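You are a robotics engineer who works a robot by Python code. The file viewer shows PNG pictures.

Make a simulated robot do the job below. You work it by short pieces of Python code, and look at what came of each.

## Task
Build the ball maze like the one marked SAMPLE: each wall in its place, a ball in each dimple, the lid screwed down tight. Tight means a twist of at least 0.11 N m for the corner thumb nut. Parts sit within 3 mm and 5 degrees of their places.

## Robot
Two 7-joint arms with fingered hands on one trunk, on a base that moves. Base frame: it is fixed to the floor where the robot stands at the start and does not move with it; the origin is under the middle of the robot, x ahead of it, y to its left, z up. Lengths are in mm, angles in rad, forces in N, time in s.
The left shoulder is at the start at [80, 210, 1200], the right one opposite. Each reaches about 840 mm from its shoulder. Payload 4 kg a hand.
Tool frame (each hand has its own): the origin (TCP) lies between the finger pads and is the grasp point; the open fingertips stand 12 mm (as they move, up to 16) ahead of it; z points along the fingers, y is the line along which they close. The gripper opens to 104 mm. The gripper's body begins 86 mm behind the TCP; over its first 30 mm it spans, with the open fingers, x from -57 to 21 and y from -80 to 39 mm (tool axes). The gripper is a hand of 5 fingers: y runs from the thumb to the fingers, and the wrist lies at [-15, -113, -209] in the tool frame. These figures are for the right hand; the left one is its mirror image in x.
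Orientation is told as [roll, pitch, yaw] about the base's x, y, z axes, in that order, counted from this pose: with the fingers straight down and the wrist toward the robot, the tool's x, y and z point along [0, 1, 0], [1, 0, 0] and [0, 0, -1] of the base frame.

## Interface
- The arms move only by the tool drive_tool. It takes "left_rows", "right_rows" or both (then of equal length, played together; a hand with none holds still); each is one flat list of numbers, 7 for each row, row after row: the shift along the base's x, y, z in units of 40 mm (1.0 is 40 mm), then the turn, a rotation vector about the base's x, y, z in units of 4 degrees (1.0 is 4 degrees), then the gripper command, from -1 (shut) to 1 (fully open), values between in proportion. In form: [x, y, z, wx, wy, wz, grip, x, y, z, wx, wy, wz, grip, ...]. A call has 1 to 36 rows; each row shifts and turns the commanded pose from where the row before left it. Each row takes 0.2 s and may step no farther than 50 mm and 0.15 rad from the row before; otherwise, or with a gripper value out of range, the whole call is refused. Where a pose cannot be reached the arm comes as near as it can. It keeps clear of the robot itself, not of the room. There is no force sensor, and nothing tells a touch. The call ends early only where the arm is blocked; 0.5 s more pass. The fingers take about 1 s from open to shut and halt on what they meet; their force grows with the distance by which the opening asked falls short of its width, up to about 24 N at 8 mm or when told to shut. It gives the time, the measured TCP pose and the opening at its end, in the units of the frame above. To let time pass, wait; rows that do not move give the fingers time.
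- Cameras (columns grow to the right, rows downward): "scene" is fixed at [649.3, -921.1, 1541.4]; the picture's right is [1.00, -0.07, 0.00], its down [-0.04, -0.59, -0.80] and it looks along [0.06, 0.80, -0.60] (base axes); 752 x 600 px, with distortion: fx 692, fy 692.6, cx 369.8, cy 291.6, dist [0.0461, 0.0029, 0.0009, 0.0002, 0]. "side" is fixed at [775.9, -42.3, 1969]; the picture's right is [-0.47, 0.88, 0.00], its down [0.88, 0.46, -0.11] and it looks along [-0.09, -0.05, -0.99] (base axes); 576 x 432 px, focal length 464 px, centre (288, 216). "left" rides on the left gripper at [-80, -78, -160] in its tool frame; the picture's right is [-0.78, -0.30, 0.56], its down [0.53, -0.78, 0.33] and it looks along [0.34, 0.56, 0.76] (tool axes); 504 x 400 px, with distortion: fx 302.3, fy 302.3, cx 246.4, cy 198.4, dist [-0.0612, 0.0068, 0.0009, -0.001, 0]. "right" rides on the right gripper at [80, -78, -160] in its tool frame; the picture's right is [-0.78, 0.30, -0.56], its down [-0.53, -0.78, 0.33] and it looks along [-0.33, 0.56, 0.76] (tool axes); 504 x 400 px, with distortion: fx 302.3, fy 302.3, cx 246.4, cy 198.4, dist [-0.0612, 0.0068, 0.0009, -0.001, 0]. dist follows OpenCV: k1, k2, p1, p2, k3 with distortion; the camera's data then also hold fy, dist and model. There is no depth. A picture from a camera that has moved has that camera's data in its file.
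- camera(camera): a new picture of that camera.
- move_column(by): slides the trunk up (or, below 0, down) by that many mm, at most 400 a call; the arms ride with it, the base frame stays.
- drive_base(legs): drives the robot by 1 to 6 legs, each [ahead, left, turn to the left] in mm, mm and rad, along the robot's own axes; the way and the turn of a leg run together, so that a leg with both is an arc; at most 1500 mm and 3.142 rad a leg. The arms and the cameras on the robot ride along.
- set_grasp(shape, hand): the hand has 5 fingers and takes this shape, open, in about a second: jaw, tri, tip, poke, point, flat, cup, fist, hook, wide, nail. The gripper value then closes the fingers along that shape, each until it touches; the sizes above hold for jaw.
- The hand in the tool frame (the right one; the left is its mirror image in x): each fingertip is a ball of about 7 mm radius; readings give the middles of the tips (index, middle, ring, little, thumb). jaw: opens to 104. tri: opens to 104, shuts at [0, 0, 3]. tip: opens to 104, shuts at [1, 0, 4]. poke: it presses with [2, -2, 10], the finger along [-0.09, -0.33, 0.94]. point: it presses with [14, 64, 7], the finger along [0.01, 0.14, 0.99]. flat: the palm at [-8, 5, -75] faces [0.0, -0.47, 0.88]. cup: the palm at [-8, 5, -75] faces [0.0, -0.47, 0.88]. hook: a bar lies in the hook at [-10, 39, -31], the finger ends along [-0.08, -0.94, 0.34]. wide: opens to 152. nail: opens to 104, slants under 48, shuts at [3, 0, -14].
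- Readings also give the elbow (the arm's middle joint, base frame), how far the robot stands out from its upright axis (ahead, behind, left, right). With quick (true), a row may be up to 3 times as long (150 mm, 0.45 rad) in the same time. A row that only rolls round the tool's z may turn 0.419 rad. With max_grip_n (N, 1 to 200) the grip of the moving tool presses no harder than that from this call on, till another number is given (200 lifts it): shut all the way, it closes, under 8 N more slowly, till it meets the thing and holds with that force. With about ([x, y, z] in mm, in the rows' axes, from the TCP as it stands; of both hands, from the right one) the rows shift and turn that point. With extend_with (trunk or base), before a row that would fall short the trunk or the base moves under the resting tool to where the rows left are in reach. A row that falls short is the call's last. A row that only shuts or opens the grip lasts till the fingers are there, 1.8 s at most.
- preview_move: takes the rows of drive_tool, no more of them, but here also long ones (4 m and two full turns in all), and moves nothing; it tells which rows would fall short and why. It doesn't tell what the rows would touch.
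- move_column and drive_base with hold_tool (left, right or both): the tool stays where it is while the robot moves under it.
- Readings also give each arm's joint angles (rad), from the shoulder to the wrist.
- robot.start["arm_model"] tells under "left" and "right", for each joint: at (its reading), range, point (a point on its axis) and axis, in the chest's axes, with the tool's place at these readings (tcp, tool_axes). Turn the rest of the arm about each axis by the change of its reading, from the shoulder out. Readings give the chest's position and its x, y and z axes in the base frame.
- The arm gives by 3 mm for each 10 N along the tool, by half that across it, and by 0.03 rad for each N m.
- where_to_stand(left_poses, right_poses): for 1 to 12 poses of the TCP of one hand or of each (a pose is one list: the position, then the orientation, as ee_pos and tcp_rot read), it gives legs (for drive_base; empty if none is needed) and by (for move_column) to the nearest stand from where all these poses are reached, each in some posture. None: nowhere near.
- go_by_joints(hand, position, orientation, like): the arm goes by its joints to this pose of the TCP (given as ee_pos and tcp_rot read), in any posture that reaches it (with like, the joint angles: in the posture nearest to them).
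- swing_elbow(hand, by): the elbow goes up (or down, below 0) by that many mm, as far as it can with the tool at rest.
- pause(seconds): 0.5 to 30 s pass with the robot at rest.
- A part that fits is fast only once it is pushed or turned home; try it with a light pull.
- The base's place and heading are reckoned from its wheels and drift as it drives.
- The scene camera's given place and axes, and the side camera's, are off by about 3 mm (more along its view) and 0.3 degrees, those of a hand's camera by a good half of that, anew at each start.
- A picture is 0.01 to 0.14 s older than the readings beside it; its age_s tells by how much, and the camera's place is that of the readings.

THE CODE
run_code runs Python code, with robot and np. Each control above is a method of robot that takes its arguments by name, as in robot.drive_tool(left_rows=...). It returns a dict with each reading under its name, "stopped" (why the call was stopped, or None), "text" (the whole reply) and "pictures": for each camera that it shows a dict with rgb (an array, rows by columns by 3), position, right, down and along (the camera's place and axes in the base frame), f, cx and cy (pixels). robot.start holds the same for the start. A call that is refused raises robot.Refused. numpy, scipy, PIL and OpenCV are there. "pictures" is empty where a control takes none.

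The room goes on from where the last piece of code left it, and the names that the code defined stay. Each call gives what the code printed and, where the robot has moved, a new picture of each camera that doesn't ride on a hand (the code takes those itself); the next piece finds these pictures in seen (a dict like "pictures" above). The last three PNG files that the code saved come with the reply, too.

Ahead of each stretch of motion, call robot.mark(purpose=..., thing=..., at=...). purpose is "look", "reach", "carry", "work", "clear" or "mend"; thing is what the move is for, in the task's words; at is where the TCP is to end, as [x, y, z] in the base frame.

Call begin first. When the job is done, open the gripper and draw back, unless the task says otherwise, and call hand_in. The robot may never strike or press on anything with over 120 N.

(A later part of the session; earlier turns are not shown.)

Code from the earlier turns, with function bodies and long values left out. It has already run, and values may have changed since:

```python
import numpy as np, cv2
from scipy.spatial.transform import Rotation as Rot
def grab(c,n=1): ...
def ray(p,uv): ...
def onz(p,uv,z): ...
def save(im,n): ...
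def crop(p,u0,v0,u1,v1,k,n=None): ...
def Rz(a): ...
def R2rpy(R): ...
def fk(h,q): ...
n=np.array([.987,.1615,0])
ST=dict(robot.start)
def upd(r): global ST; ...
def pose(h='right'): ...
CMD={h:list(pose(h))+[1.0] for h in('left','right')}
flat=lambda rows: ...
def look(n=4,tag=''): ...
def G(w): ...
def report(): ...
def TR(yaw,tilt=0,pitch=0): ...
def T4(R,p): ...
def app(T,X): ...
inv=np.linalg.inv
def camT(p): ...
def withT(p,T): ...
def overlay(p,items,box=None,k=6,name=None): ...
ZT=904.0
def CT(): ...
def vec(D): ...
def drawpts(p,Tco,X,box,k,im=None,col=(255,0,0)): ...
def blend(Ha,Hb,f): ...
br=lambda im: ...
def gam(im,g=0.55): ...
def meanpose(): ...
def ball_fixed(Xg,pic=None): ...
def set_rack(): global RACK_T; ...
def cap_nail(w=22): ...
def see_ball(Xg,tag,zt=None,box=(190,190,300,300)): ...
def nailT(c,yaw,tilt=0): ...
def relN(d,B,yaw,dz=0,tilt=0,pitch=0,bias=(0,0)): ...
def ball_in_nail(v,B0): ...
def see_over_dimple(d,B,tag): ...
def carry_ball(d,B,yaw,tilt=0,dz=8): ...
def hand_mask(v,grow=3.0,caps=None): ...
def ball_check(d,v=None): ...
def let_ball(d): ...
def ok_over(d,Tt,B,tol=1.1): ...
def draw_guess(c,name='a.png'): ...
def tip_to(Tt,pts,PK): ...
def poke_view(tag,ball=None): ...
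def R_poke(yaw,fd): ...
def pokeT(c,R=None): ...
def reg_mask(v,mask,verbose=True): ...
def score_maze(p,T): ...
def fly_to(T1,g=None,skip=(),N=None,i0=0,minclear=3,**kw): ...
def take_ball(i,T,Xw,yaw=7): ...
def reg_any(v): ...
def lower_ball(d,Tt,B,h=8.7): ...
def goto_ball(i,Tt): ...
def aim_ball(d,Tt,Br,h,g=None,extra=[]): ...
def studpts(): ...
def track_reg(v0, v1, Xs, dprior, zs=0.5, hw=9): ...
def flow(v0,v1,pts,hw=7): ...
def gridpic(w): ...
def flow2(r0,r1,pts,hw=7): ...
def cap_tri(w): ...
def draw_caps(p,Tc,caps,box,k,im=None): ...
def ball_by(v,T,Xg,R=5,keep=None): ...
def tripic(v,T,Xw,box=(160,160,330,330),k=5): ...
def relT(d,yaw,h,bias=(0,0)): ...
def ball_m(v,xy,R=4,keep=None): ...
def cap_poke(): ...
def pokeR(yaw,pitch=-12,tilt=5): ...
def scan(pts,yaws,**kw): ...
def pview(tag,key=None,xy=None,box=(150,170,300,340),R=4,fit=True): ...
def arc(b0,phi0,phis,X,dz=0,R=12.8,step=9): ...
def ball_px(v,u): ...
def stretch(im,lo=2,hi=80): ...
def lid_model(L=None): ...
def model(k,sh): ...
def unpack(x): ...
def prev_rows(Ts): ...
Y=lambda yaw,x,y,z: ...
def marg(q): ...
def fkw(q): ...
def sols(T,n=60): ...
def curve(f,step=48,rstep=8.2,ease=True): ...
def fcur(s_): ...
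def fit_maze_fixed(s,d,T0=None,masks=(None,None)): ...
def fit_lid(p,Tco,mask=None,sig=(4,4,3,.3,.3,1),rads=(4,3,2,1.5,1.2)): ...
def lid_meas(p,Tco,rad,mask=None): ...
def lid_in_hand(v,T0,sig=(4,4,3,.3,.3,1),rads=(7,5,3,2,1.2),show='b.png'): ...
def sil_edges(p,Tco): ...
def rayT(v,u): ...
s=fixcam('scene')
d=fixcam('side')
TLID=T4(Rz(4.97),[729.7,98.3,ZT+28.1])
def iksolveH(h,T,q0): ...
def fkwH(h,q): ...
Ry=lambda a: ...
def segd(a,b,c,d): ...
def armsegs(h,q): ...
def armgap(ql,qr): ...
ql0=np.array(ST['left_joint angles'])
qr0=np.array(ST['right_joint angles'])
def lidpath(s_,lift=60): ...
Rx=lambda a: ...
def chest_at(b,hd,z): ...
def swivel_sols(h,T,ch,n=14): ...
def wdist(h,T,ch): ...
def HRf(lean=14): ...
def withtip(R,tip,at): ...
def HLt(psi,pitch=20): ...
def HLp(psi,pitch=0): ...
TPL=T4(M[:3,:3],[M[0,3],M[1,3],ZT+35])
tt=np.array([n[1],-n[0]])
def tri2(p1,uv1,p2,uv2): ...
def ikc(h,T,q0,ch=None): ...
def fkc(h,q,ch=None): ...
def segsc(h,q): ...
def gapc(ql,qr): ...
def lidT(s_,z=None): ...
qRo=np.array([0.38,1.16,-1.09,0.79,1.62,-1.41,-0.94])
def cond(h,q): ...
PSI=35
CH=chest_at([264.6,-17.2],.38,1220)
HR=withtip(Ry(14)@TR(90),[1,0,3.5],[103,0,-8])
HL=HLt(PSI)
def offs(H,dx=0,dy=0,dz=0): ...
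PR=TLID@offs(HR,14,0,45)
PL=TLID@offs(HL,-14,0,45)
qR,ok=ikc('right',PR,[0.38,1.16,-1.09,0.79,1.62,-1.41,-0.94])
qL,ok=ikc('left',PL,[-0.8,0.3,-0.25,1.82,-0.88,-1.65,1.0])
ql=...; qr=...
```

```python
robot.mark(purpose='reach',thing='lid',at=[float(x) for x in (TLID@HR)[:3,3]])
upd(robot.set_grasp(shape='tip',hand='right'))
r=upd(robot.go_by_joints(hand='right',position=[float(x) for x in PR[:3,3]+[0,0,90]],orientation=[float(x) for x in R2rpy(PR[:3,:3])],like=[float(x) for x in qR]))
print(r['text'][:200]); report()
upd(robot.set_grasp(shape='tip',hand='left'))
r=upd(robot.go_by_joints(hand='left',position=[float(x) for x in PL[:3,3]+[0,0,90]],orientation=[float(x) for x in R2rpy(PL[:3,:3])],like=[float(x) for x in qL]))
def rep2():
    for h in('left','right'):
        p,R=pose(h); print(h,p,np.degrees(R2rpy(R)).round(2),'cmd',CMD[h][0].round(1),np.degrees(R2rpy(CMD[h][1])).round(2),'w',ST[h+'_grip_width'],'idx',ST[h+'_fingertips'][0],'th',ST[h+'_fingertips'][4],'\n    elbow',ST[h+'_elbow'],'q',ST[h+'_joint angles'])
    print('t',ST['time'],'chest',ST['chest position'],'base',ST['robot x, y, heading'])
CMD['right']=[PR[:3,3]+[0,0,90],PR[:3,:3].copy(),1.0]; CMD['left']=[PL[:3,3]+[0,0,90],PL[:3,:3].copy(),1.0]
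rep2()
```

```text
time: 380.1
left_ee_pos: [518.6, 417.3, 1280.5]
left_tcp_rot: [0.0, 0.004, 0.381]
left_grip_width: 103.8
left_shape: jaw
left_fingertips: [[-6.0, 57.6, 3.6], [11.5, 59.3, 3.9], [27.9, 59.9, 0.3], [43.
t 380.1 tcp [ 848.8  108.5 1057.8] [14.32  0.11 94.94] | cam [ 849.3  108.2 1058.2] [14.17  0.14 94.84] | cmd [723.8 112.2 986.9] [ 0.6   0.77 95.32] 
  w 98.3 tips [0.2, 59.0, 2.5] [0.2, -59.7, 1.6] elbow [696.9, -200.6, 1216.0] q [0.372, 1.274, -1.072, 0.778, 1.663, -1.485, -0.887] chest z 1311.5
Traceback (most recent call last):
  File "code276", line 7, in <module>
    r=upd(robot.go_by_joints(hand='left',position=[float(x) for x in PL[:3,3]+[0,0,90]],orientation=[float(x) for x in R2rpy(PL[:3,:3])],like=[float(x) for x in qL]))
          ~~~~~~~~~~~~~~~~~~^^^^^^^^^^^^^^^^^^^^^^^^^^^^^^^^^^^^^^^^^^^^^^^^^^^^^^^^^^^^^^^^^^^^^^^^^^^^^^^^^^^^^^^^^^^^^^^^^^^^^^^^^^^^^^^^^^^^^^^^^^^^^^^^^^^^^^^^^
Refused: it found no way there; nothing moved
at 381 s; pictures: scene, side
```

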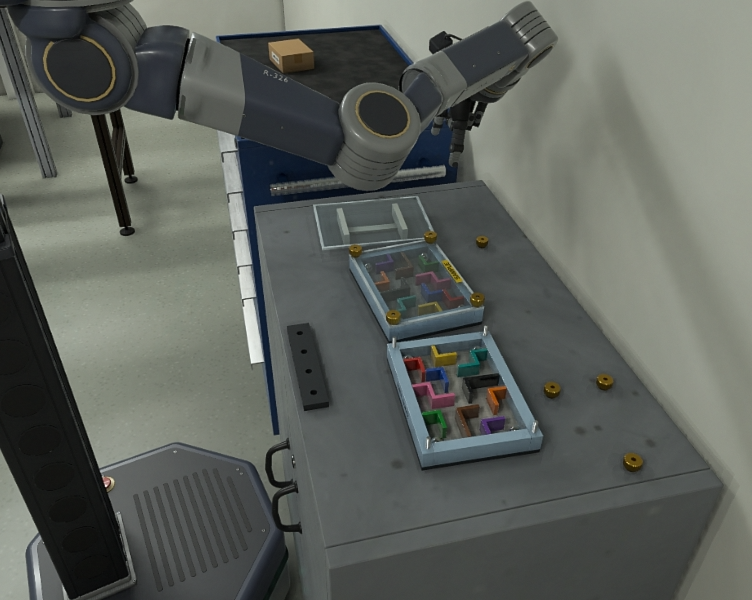

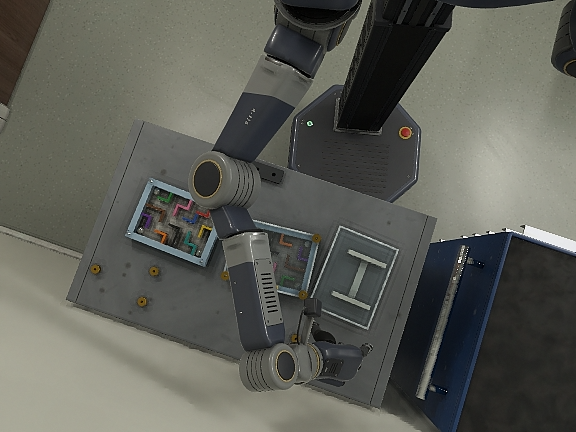

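```python
def rep2():
    for h in('left','right'):
        p,R=pose(h); print(h,p,np.degrees(R2rpy(R)).round(2),'cmd',CMD[h][0].round(1),np.degrees(R2rpy(CMD[h][1])).round(2),'w',ST[h+'_grip_width'],'idx',ST[h+'_fingertips'][0],'th',ST[h+'_fingertips'][4],'\n    elbow',ST[h+'_elbow'],'q',ST[h+'_joint angles'])
    print('t',ST['time'],'chest',ST['chest position'],'base',ST['robot x, y, heading'])
CMD['right']=[PR[:3,3]+[0,0,90],PR[:3,:3].copy(),1.0]
pl,Rl=pose('left'); CMD['left']=[pl,Rl,1.0]
def cT(h): return T4(CMD[h][1],CMD[h][0])
def rows_of(h,Ts,gs=None):
    p,R,g0=CMD[h]; rows=[]
    for i,T_ in enumerate(Ts):
        rows.append(np.r_[(T_[:3,3]-p)/40,Rot.from_matrix(T_[:3,:3]@R.T).as_rotvec(degrees=True)/4,g0 if gs is None else gs[i]]); p,R=T_[:3,3],T_[:3,:3]
    return rows
def prev2(L=None,R=None,gl=None,gr=None):
    kw={}
    if L is not None: kw['left_rows']=flat(rows_of('left',L,gl))
    if R is not None: kw['right_rows']=flat(rows_of('right',R,gr))
    return robot.preview_move(**kw)['text']
def go2(L=None,R=None,gl=None,gr=None,check=True,**kw):
    if check:
        t=prev2(L,R,gl,gr)
        if not t.startswith('every row is in reach'): print(t); raise RuntimeError('not in reach')
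    if L is not None: kw['left_rows']=flat(rows_of('left',L,gl))
    if R is not None: kw['right_rows']=flat(rows_of('right',R,gr))
    r=upd(robot.drive_tool(**kw))
    if r['stopped']: print(r['text']); raise RuntimeError('stopped')
    for h,Ts,gs in(('left',L,gl),('right',R,gr)):
        if Ts is not None: CMD[h]=[Ts[-1][:3,3].copy(),Ts[-1][:3,:3].copy(),CMD[h][2] if gs is None else gs[-1]]
    return r
rep2()
T0=cT('left')
for psi in (35,25,10,0):
    P1=TLID@offs(HLt(psi),-14,0,45+90)
    Ls=curve(lambda x:blend(T0,P1,x)); print(psi,len(Ls),prev2(Ls)[:500])
```

```text
left [ 518.4  417.4 1280.6] [-0.    0.11 21.83] cmd [ 518.4  417.4 1280.6] [-0.    0.11 21.83] w 97.7 idx [-0.5, 57.9, 2.7] th [-0.3, -59.6, 2.9] 
    elbow [186.7, 496.1, 1313.9] q [1.391, 1.63, -0.805, 1.99, 1.567, -1.716, 0.595]
right [ 848.7  108.8 1058.3] [14.15  0.17 94.88] cmd [ 848.1  108.6 1058.9] [14.   -0.   94.97] w 98.3 idx [0.2, 59.0, 2.5] th [0.2, -59.7, 1.6] 
    elbow [696.9, -200.6, 1216.0] q [0.372, 1.276, -1.072, 0.778, 1.663, -1.485, -0.885]
t 381.0 chest [265.8, -17.3, 1311.5] base [263.1, -19.0, 0.38]
35 10 every row is in reach
left fingertips at the last pose, as now bent (base frame): [[689.0, 151.0, 1092.0], [626.0, 110.0, 1117.0], [611.0, 119.0, 1123.0], [602.0, 125.0, 1129.0], [604.0, 80.0, 1052.0]]
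25 10 every row is in reach
left fingertips at the last pose, as now bent (base frame): [[699.0, 137.0, 1092.0], [630.0, 107.0, 1117.0], [617.0, 118.0, 1123.0], [609.0, 126.0, 1129.0], [603.0, 81.0, 1052.0]]
10 10 every row is in reach
left fingertips at the last pose, as now bent (base frame): [[709.0, 113.0, 1092.0], [634.0, 102.0, 1117.0], [625.0, 116.0, 1123.0], [619.0, 126.0, 1129.0], [602.0, 84.0, 1052.0]]
0 10 every row is in reach
left fingertips at the last pose, as now bent (base frame): [[712.0, 96.0, 1092.0], [637.0, 98.0, 1117.0], [630.0, 114.0, 1123.0], [626.0, 125.0, 1129.0], [602.0, 86.0, 1052.0]]
at 384 s; pictures: scene, side
```

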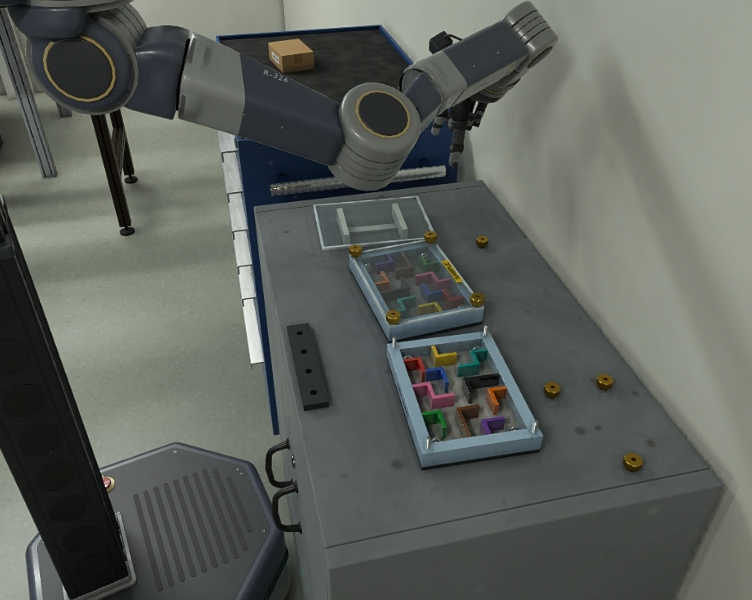

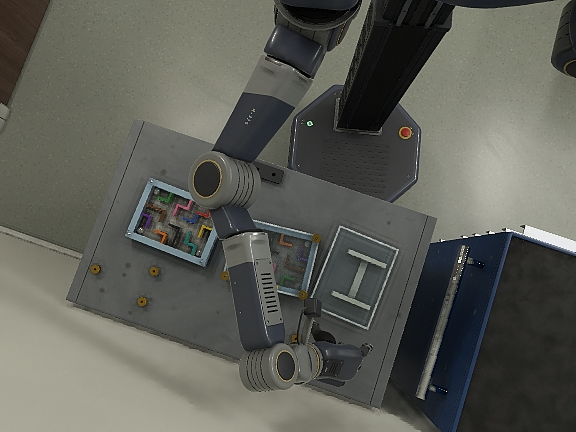

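```python
up=lambda T,z:offs(T,0,0,z)
for psi in (35,25):
  for dzc in (90,):
    HL=HLt(psi); P1=TLID@offs(HL,-14,0,45+dzc)
    Ls=[blend(T0,P1,x) for x in np.linspace(0,1,8)[1:]]; Rs=[cT('right')]*7
    seq=[lidT(0)]+[lidT(0,55)]+[lidT(x,55) for x in np.linspace(0,1,21)[1:]]+[lidT(1,0)]
    Ls+=[up(T@HL,dzc) for T in seq]; Rs+=[up(T@HR,dzc) for T in seq]
    print(psi,dzc,len(Ls),prev2(Ls,Rs)[:900])
```

```text
35 90 30 every row is in reach
left fingertips at the last pose, as now bent (base frame): [[859.0, -284.0, 1047.0], [816.0, -222.0, 1072.0], [824.0, -207.0, 1078.0], [831.0, -197.0, 1083.0], [785.0, -201.0, 1006.0]]
right fingertips at the last pose, as now bent (base frame): [[874.0, -409.0, 1012.0], [815.0, -436.0, 1057.0], [813.0, -454.0, 1061.0], [812.0, -466.0, 1064.0], [756.0, -422.0, 1013.0]]
25 90 30 every row is in reach
left fingertips at the last pose, as now bent (base frame): [[844.0, -294.0, 1047.0], [813.0, -225.0, 1072.0], [824.0, -212.0, 1078.0], [832.0, -204.0, 1083.0], [787.0, -199.0, 1006.0]]
right fingertips at the last pose, as now bent (base frame): [[874.0, -409.0, 1012.0], [815.0, -436.0, 1057.0], [813.0, -454.0, 1061.0], [812.0, -466.0, 1064.0], [756.0, -422.0, 1013.0]]
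at 386 s; pictures: scene, side
```

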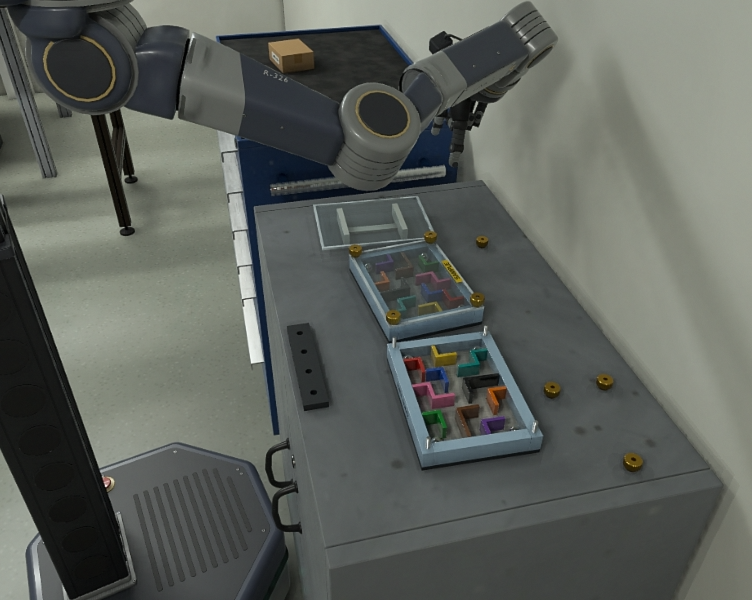

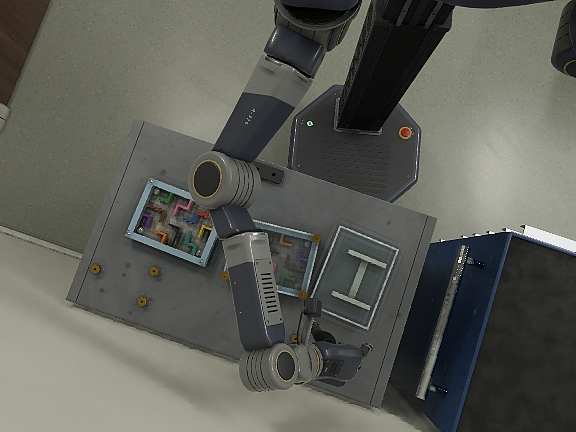

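```python
PSI=33; HL=HLt(PSI); P1=TLID@offs(HL,-14,0,45+90)
Ls=curve(lambda x:blend(T0,P1,x)); N=len(Ls)
robot.mark(purpose='reach',thing='lid',at=[float(x) for x in (TLID@HL)[:3,3]])
go2(Ls,[cT('right')]*N,list(np.linspace(1,G(80),N)),list(np.linspace(1,G(60),N)))
rep2()
z0=ST['chest position'][2]
upd(robot.move_column(by=-90))
for h in('left','right'): CMD[h][0]=CMD[h][0]+[0,0,-90]
rep2()
vl=grab('left',4); v=look()
save(np.hstack([crop(vl,0,0,504,400,2)[:,:990],crop(v,0,0,504,400,2)[:,:990]]),'a.png')
```

```text
left [ 649.4  112.8 1074.9] [  0.17 -19.94  37.7 ] cmd [ 647.4  115.2 1075. ] [  0.   -20.    37.97] w 79.5 idx [-0.2, 47.2, 4.0] th [-0.6, -48.0, 2.2] 
    elbow [544.0, 273.5, 1371.9] q [-0.197, 1.745, -2.018, 1.916, 0.922, -1.848, 2.423]
right [ 849.1  108.3 1059. ] [14.27  0.   94.82] cmd [ 848.1  108.6 1058.9] [14.   -0.   94.97] w 59.7 idx [-0.4, 37.4, 3.6] th [0.5, -37.9, 3.7] 
    elbow [696.9, -200.6, 1216.0] q [0.374, 1.274, -1.072, 0.787, 1.663, -1.485, -0.88]
t 389.6 chest [267.5, -18.6, 1311.9] base [263.1, -19.0, 0.38]
left [647.7 113.7 985.9] [  0.17 -20.05  37.7 ] cmd [647.4 115.2 985. ] [  0.   -20.    37.97] w 79.5 idx [-0.2, 47.2, 4.0] th [-0.6, -48.0, 2.2] 
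    elbow [544.6, 279.0, 1285.5] q [-0.195, 1.758, -2.018, 1.922, 0.93, -1.845, 2.424]
right [848.4 107.7 970.7] [14.21  0.06 94.94] cmd [848.1 108.6 968.9] [14.   -0.   94.97] w 59.7 idx [-0.4, 37.4, 3.6] th [0.5, -37.9, 3.7] 
    elbow [699.2, -201.5, 1123.6] q [0.375, 1.279, -1.075, 0.789, 1.667, -1.485, -0.876]
t 391.2 chest [267.1, -18.9, 1219.3] base [263.2, -19.0, 0.38]
at 391 s; pictures: scene, side, a.png
```

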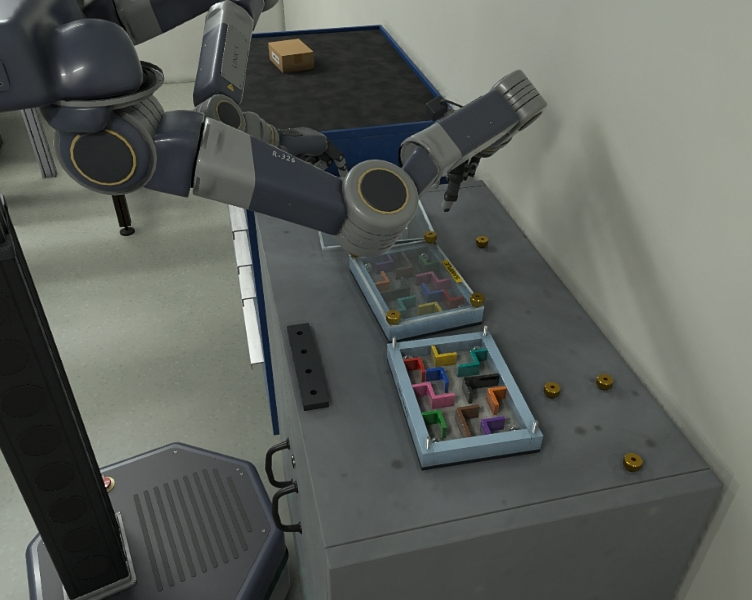

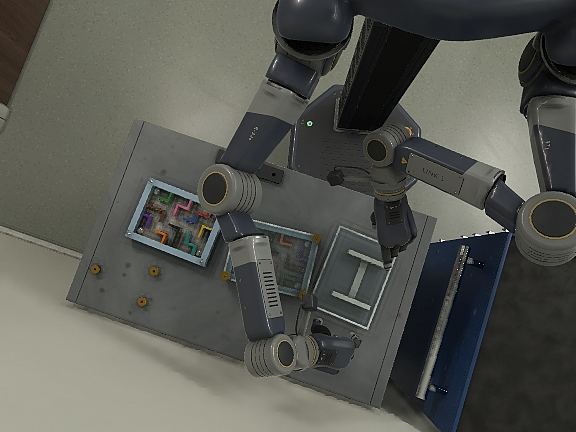

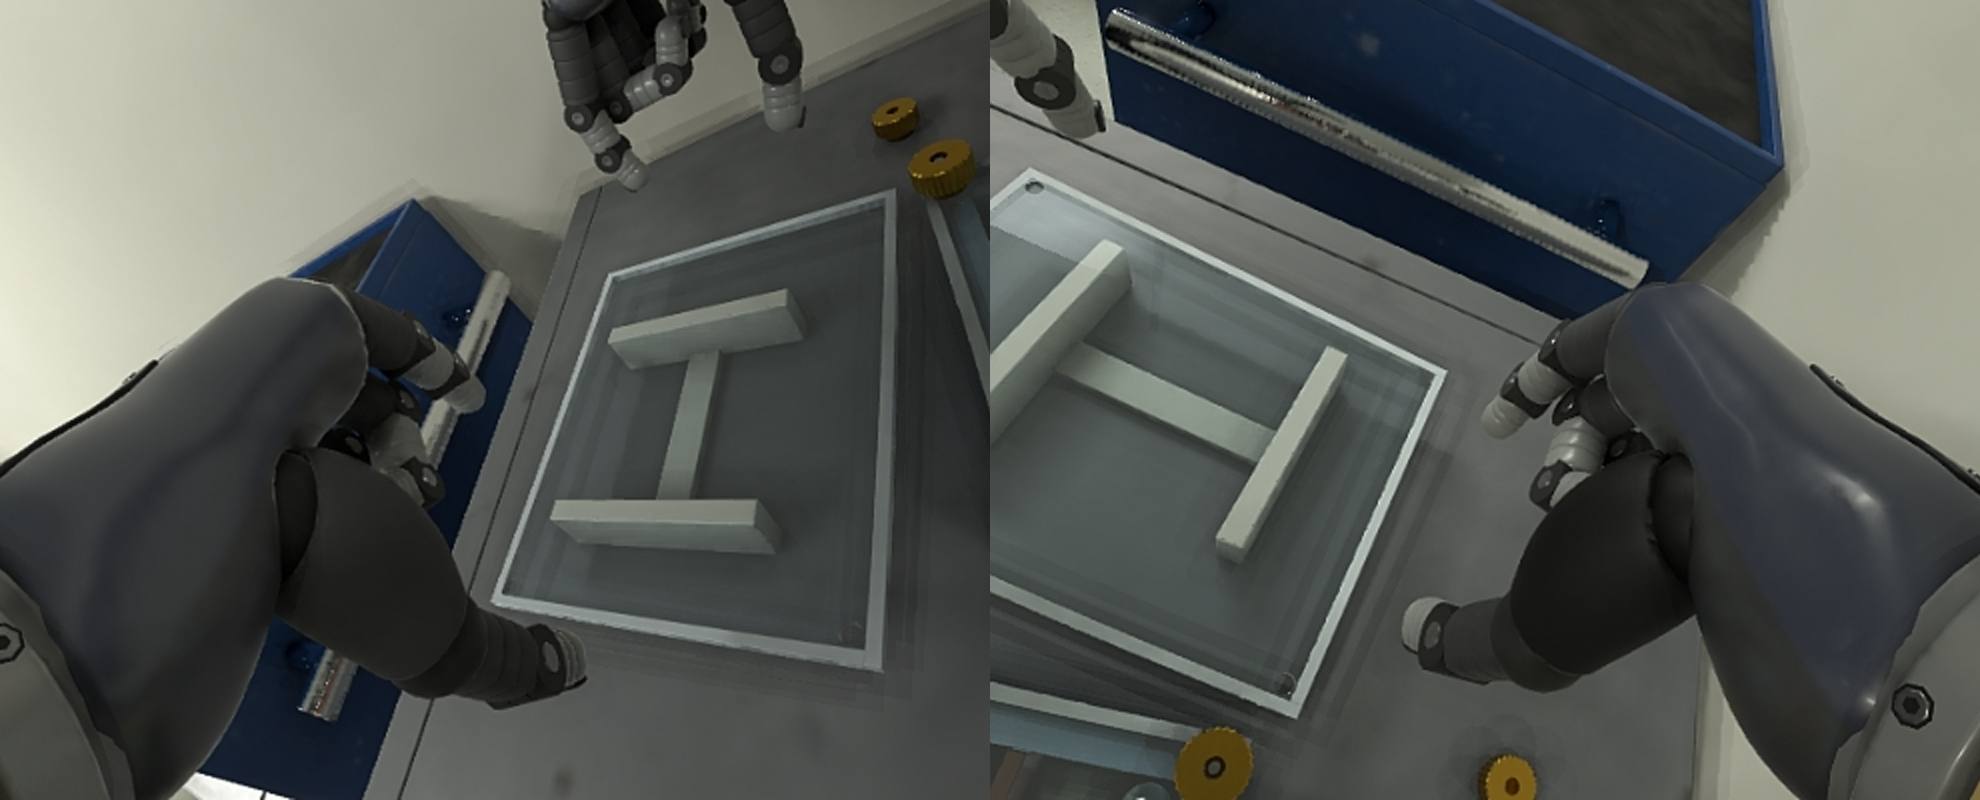

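```python
def maskpoly(polys,shape=(400,504)):
    m=np.zeros(shape,np.uint8)
    for p_ in polys: cv2.fillPoly(m,[np.array(p_,np.int32)],1)
    return m>0
MLEFT=maskpoly([[(0,230),(80,175),(140,133),(178,140),(225,165),(248,195),(240,215),(222,220),(228,250),(225,270),(238,297),(290,312),(298,345),(250,360),(190,350),(135,345),(85,400),(0,400)]])
MRT=maskpoly([[(504,225),(410,175),(340,135),(310,145),(270,165),(242,205),(255,222),(272,222),(266,245),(270,265),(255,295),(205,295),(202,325),(240,347),(350,345),(390,400),(504,400)]])
vl.pop('gs',None)
Tcl_L=fit_lid(vl,inv(camT(vl))@TLID,MLEFT,sig=(5,5,5,1,1,1),rads=(7,5,3,2,1.2))
print('left cam: lid at',vec(camT(vl)@Tcl_L).round(2))
Th=meanpose(); Tcl_R=fit_lid(v,inv(Th@CT())@TLID,MRT,sig=(5,5,5,1,1,1),rads=(7,5,3,2,1.2))
print('right cam: lid at',vec(Th@CT()@Tcl_R).round(2))
TtR=inv(Tcl_R)@inv(CT()); print('right tips in lid',app(TtR,np.array(ST['right_fingertips']))[[0,4]].round(1))
MCL=np.array([-80,-78,-160.]); 
pl,Rl=pose('left'); CTL0=inv(T4(Rl,pl))@camT(vl); print(CTL0.round(3))
TtL=inv(Tcl_L)@inv(CTL0); print('left tips in lid',app(TtL,np.array(ST['left_fingertips']))[[0,4]].round(1))
print('by readings',app(inv(TLID)@T4(Rl,pl),np.array(ST['left_fingertips']))[[0,4]].round(1),app(inv(TLID)@Th,np.array(ST['right_fingertips']))[[0,4]].round(1))
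imL=overlay(vl,[(Tcl_L,lid_model())],(200,0,504,400),3)
for h in('left','right'):
    p_,R_=pose(h)
    for tp in np.array(ST[h+'_fingertips'])[[0,4]]:
        imL=drawpts(vl,inv(camT(vl)),(p_+R_@tp)[None],(200,0,504,400),3,imL)
imR=overlay(v,[(Tcl_R,lid_model())],(0,0,304,400),3)
for h in('left','right'):
    p_,R_=pose(h)
    for tp in np.array(ST[h+'_fingertips'])[[0,4]]:
        imR=drawpts(v,inv(Th@CT()),(p_+R_@tp)[None],(0,0,304,400),3,imR)
save(gam(np.hstack([imL,imR])),'a.png')
```

```text
lid fit [-0.87  0.87  2.11  0.3  -0.15 -0.09] sd [0.08 0.07 0.15 0.08 0.06 0.03] n 596 mad 0.13
left cam: lid at [728.76  99.09 930.85   0.3   -0.14   4.88]
 lid fit [ 1.74 -2.26 -1.22  1.29  0.01  0.14] sd [0.05 0.04 0.45 0.38 0.08 0.04] n 588 mad 0.16
right cam: lid at [731.63  96.2  927.51   1.29   0.07   5.11]
right tips in lid [[117.5  38.9  38.4]
 [116.2 -36.4  40.2]]
[[  -0.776    0.534    0.335  -79.145]
 [  -0.295   -0.778    0.555  -78.491]
 [   0.557    0.332    0.761 -160.041]
 [   0.       0.       0.       1.   ]]
left tips in lid [[ -40.8   46.4   67.4]
 [-116.4   -2.9   36.9]]
by readings [[ -41.8   47.    69.6]
 [-117.3   -2.    38.6]] [[119.1  36.1  38. ]
 [118.1 -39.2  38.1]]
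at 391 s; pictures: a.png
```

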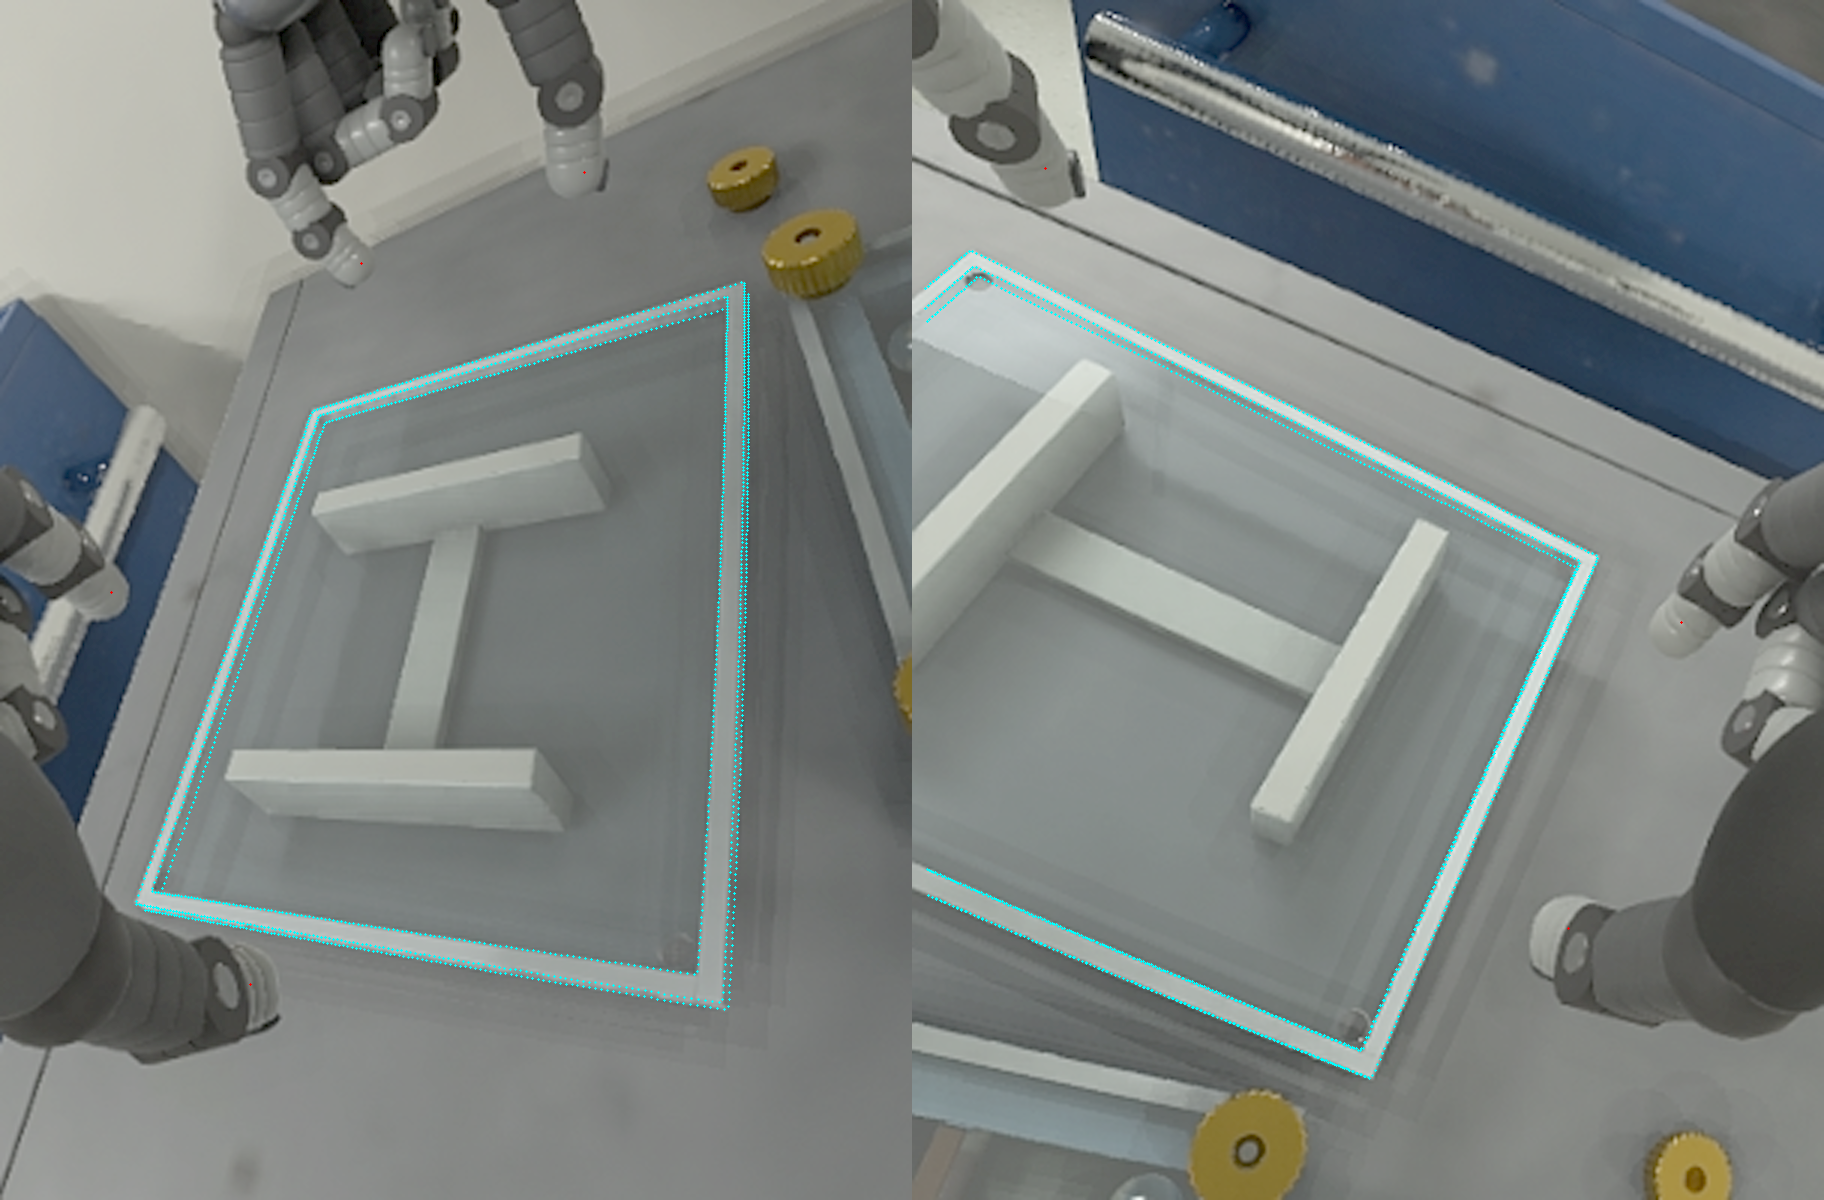

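```python
def onplane(p,uv,T,x):
    r_=ray(p,np.array(uv,float)); o=app(inv(T),np.array(p['position'],float)); r_=T[:3,:3].T@r_; return (o+r_*(x-o[0])/r_[0]).round(1)
Tr=T4(*pose('right')[::-1]); Tl=T4(*pose('left')[::-1])
f=lambda x,y:(200+x/3-.5,y/3-.5)
print('R thumb IP',onplane(vl,f(570,97),Tr,9),'tip',onplane(vl,f(573,172),Tr,0),'R idx DIP',onplane(vl,f(312,242),Tr,8),'PIP',onplane(vl,f(266,177),Tr,11),'tip',onplane(vl,f(352,265),Tr,0))
print('L thumb IP',onplane(vl,f(228,985),Tl,-9),'tip',onplane(vl,f(250,985),Tl,0))
g=lambda x,y:((x-912)/3-.5,y/3-.5); vv=withT(v,Th@CT())
print('R thumb IP own cam',onplane(vv,g(1578,945),Th,9),'idx DIP',onplane(vv,g(1693,588),Th,8))
save(gam(np.hstack([crop(vl,360,0,430,100,10),crop(vl,200,280,310,380,10)])),'a.png')
```

```text
R thumb IP [  9.  -43.2 -18.8] tip [  0.  -34.9   2.5] R idx DIP [  8.   45.5 -11.9] PIP [ 11.   47.9 -37.9] tip [ 0.  40.4  2.6]
L thumb IP [ -9.  -51.3 -22.8] tip [  0.  -47.8   3.3]
R thumb IP own cam [  9.  -44.8 -18.4] idx DIP [  8.   36.3 -12. ]
at 391 s; pictures: a.png
```

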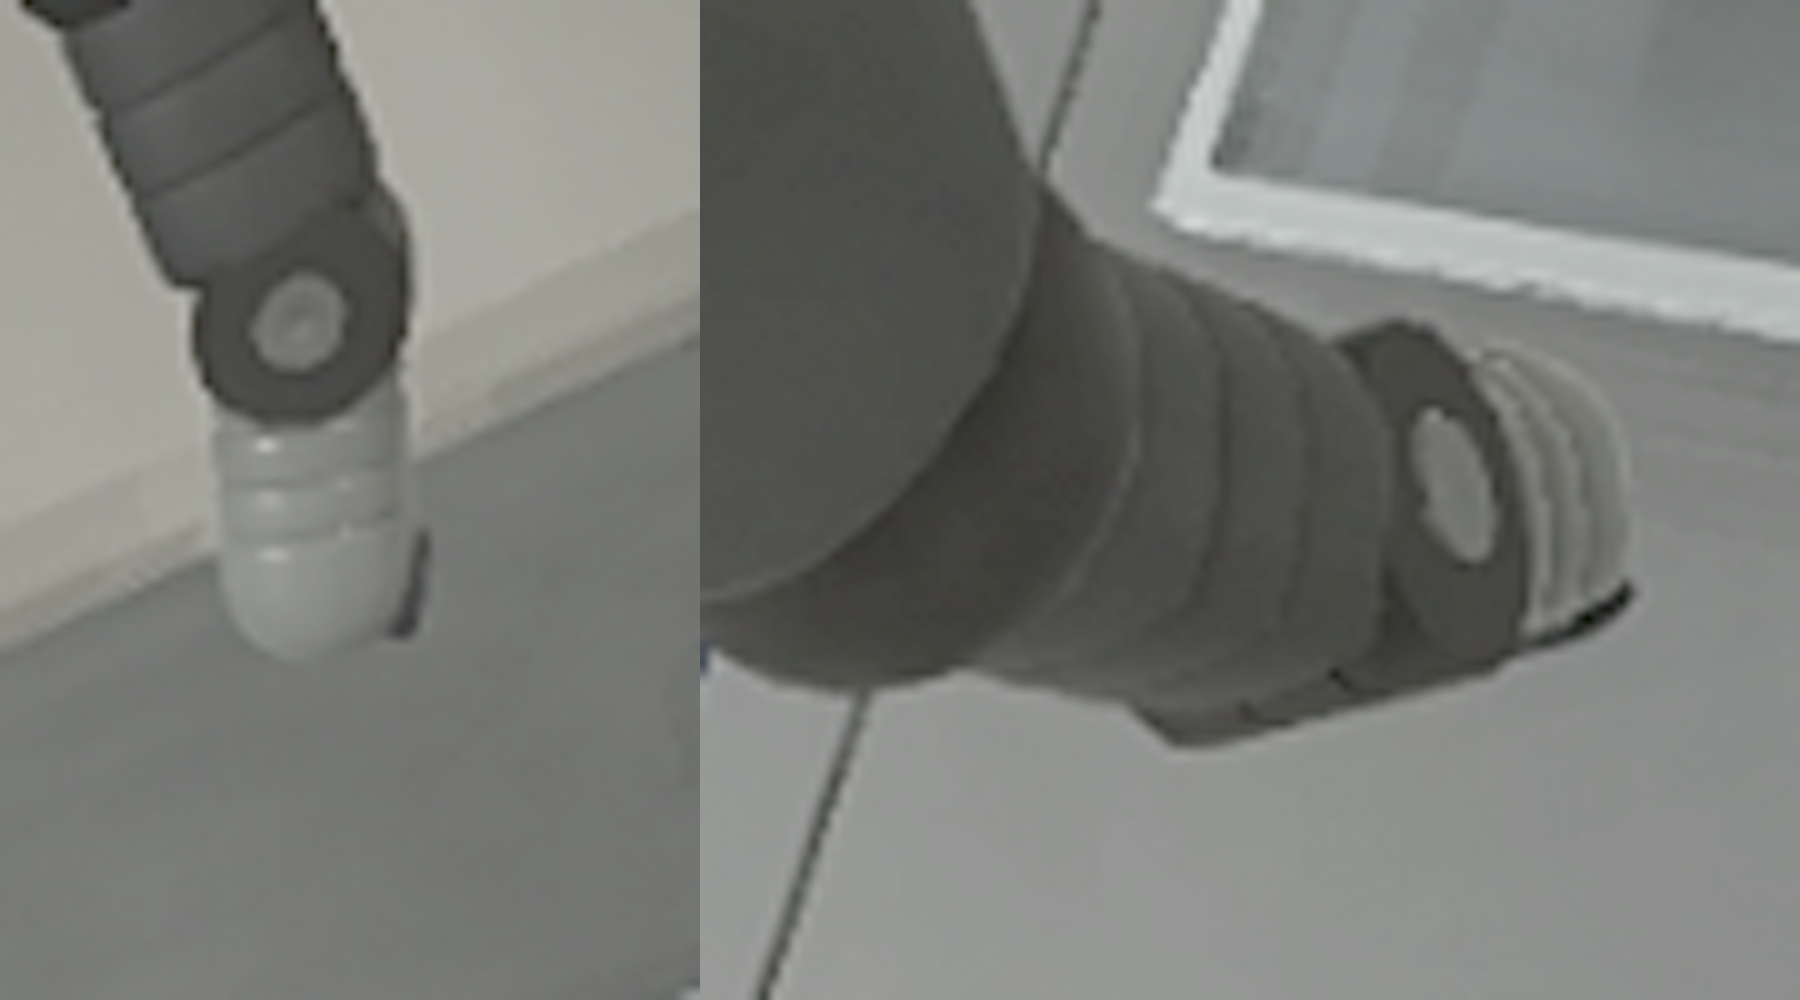

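```python
HR=withtip(Rz(1.2)@Ry(14)@TR(90),[0.05,-0.25,3.65],[102.4,0,-8.5])
HL=withtip(Rz(PSI)@Ry(-20)@TR(0),[-0.5,-54,2.6],[-102.7,0,-8.5])
TLr=T4(Rz(5.0),[730.3,97.8,ZT+28.3])   # lid in the frame of the readings
A0,B0=cT('left'),cT('right'); A1,B1=TLr@offs(HL,-4.5),TLr@offs(HR,4.5)
def seq(T0,T1,xs,zs): 
    out=[]
    for x,z in zip(xs,zs):
        T=blend(T0,T1,x); T[2,3]=T0[2,3]+(T1[2,3]-T0[2,3])*z; out.append(T)
    return out
xs=[.3,.6,.85,1,1]; zs=[.2,.48,.74,.92,1]
go2(seq(A0,A1,xs,zs),seq(B0,B1,xs,zs),[G(86),G(92),G(92),G(92),G(92)],None)
rep2()
def tipsL(T=None):
    T=TLr if T is None else T
    return {h:app(inv(T)@T4(*pose(h)[::-1]),np.array(ST[h+'_fingertips']))[[0,4]].round(1).tolist() for h in('left','right')}
print(tipsL())
vl=grab('left',4); v=look()
save(gam(np.hstack([crop(vl,0,0,504,400,2)[:,:990],crop(v,0,0,504,400,2)[:,:990]])),'a.png')
```

```text
left [664.1 118.2 941.9] [  0.17 -20.05  37.7 ] cmd [662.5 119.5 941.3] [  0. -20.  38.] w 93.1 idx [-0.4, 53.5, 4.1] th [0.1, -53.8, 3.3] 
    elbow [551.0, 275.2, 1254.9] q [-0.209, 1.662, -2.122, 1.833, 0.833, -1.768, 2.445]
right [837.1 106.4 924.6] [14.09  0.   96.26] cmd [837.7 107.5 924. ] [14.   0.  96.2] w 59.7 idx [-0.4, 37.4, 3.6] th [0.5, -37.9, 3.7] 
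    elbow [690.3, -203.3, 1098.7] q [0.38, 1.19, -1.089, 0.799, 1.628, -1.44, -0.935]
t 392.5 chest [267.5, -19.0, 1218.8] base [263.1, -19.0, 0.38]
{'left': [[-20.5, 53.7, 27.5], [-105.8, -0.5, -8.6]], 'right': [[105.8, 36.6, -7.9], [106.6, -38.7, -7.8]]}
at 393 s; pictures: scene, side, a.png
```

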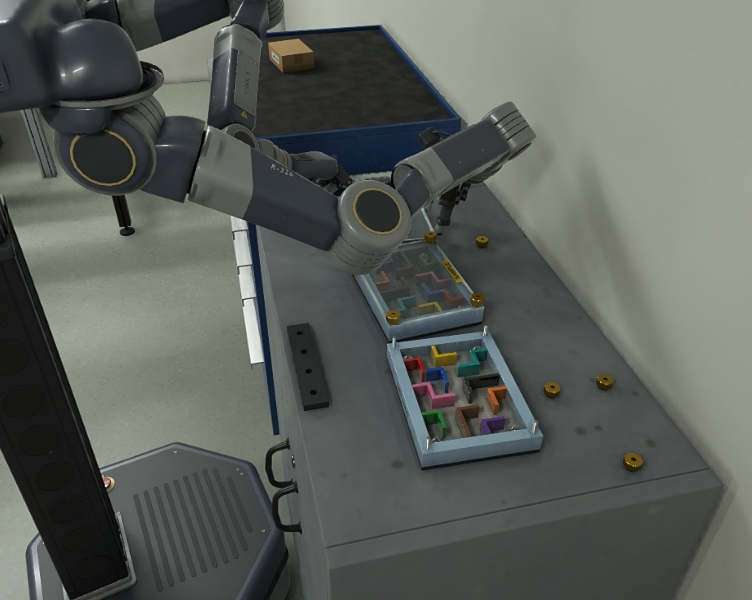

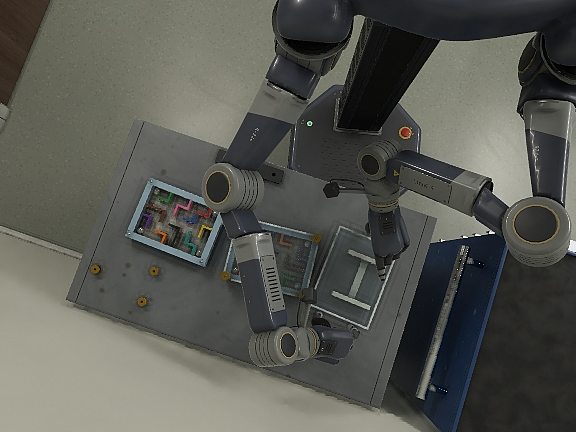

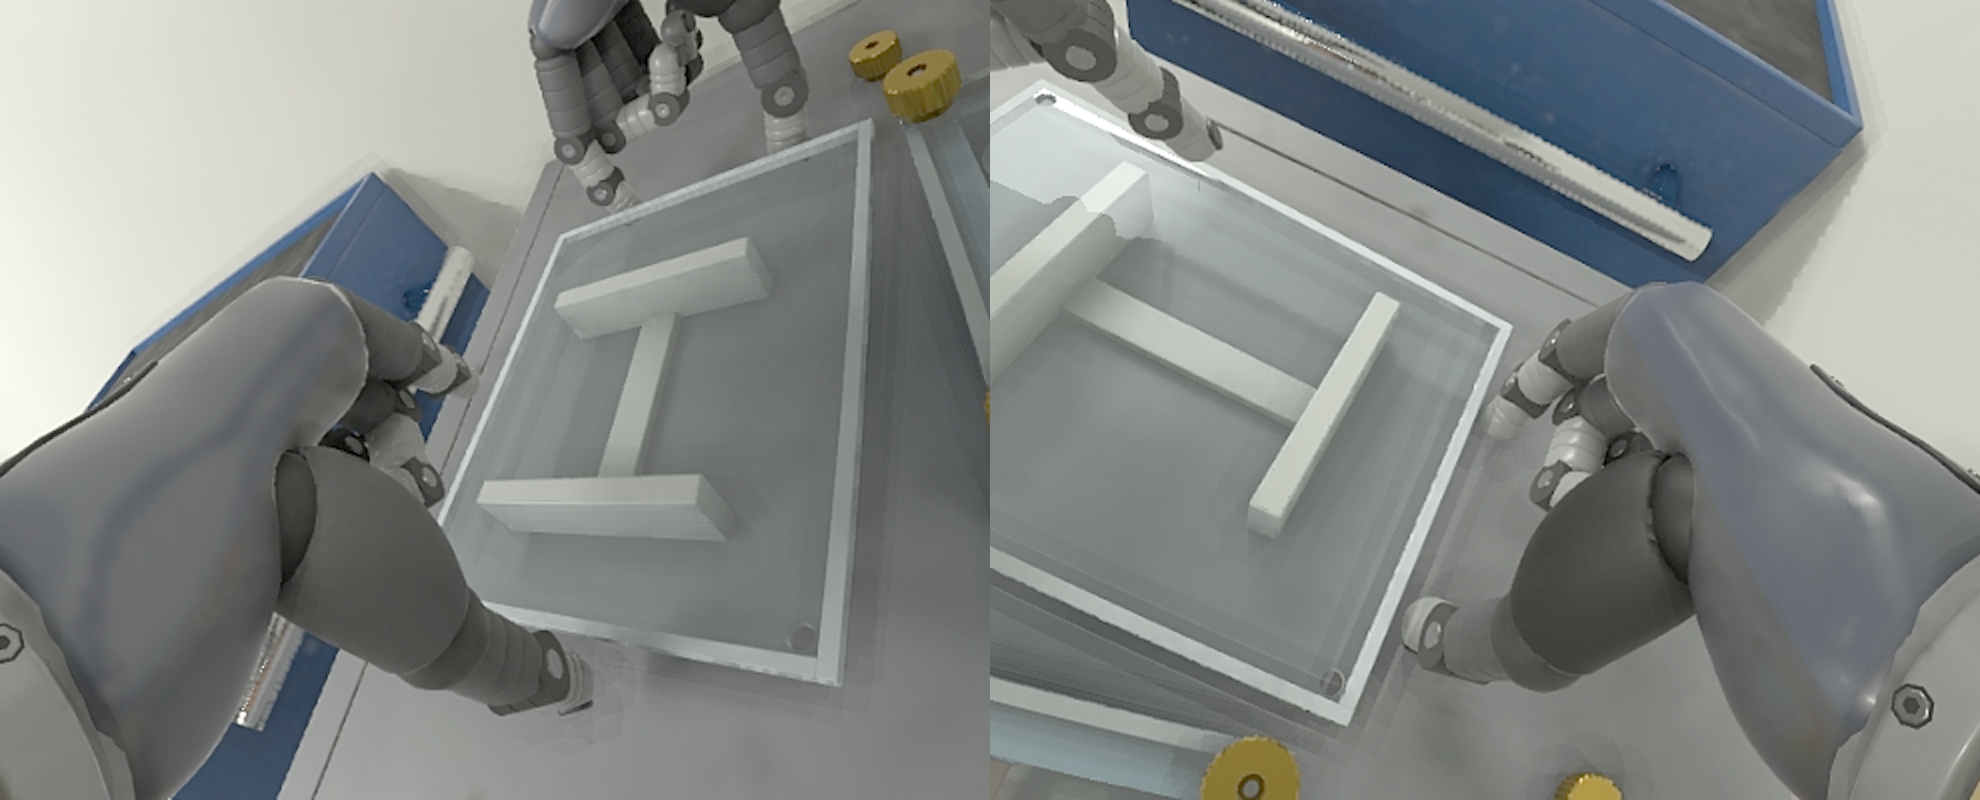

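```python
def hands(Tl,pre): return Tl@offs(HL,pre/2),Tl@offs(HR,-pre/2)
def carry(Tls,pres,**kw):
    pres=[pres]*len(Tls) if np.isscalar(pres) else pres
    P=[hands(T,p) for T,p in zip(Tls,pres)]; return go2([p[0] for p in P],[p[1] for p in P],**kw)
carry([TLr]*4,[-4,0,3.5,6.5])
rep2(); print(tipsL())
vl=grab('left',4); v=look()
save(gam(np.hstack([crop(vl,0,0,504,400,2)[:,:990],crop(v,0,0,504,400,2)[:,:990]])),'a.png')
```

```text
left [670.  118.6 942.1] [  0.11 -19.82  37.53] cmd [670.2 120.2 941.3] [  0. -20.  38.] w 93.1 idx [-0.4, 53.5, 4.1] th [0.9, -56.8, 1.5] 
    elbow [549.9, 274.7, 1256.1] q [-0.202, 1.663, -2.119, 1.813, 0.827, -1.751, 2.424]
right [831.2 107.2 924.2] [14.09 -0.06 96.14] cmd [830.  106.8 924. ] [14.   0.  96.2] w 59.6 idx [-0.4, 37.4, 3.6] th [-0.6, -38.3, 3.8] 
    elbow [686.9, -206.4, 1094.6] q [0.398, 1.175, -1.093, 0.848, 1.62, -1.435, -0.909]
t 393.8 chest [267.5, -18.9, 1218.8] base [263.1, -19.0, 0.38]
{'left': [[-14.4, 53.5, 27.5], [-103.4, -1.7, -7.5]], 'right': [[100.1, 38.0, -8.3], [101.8, -37.7, -8.6]]}
at 394 s; pictures: scene, side, a.png
```

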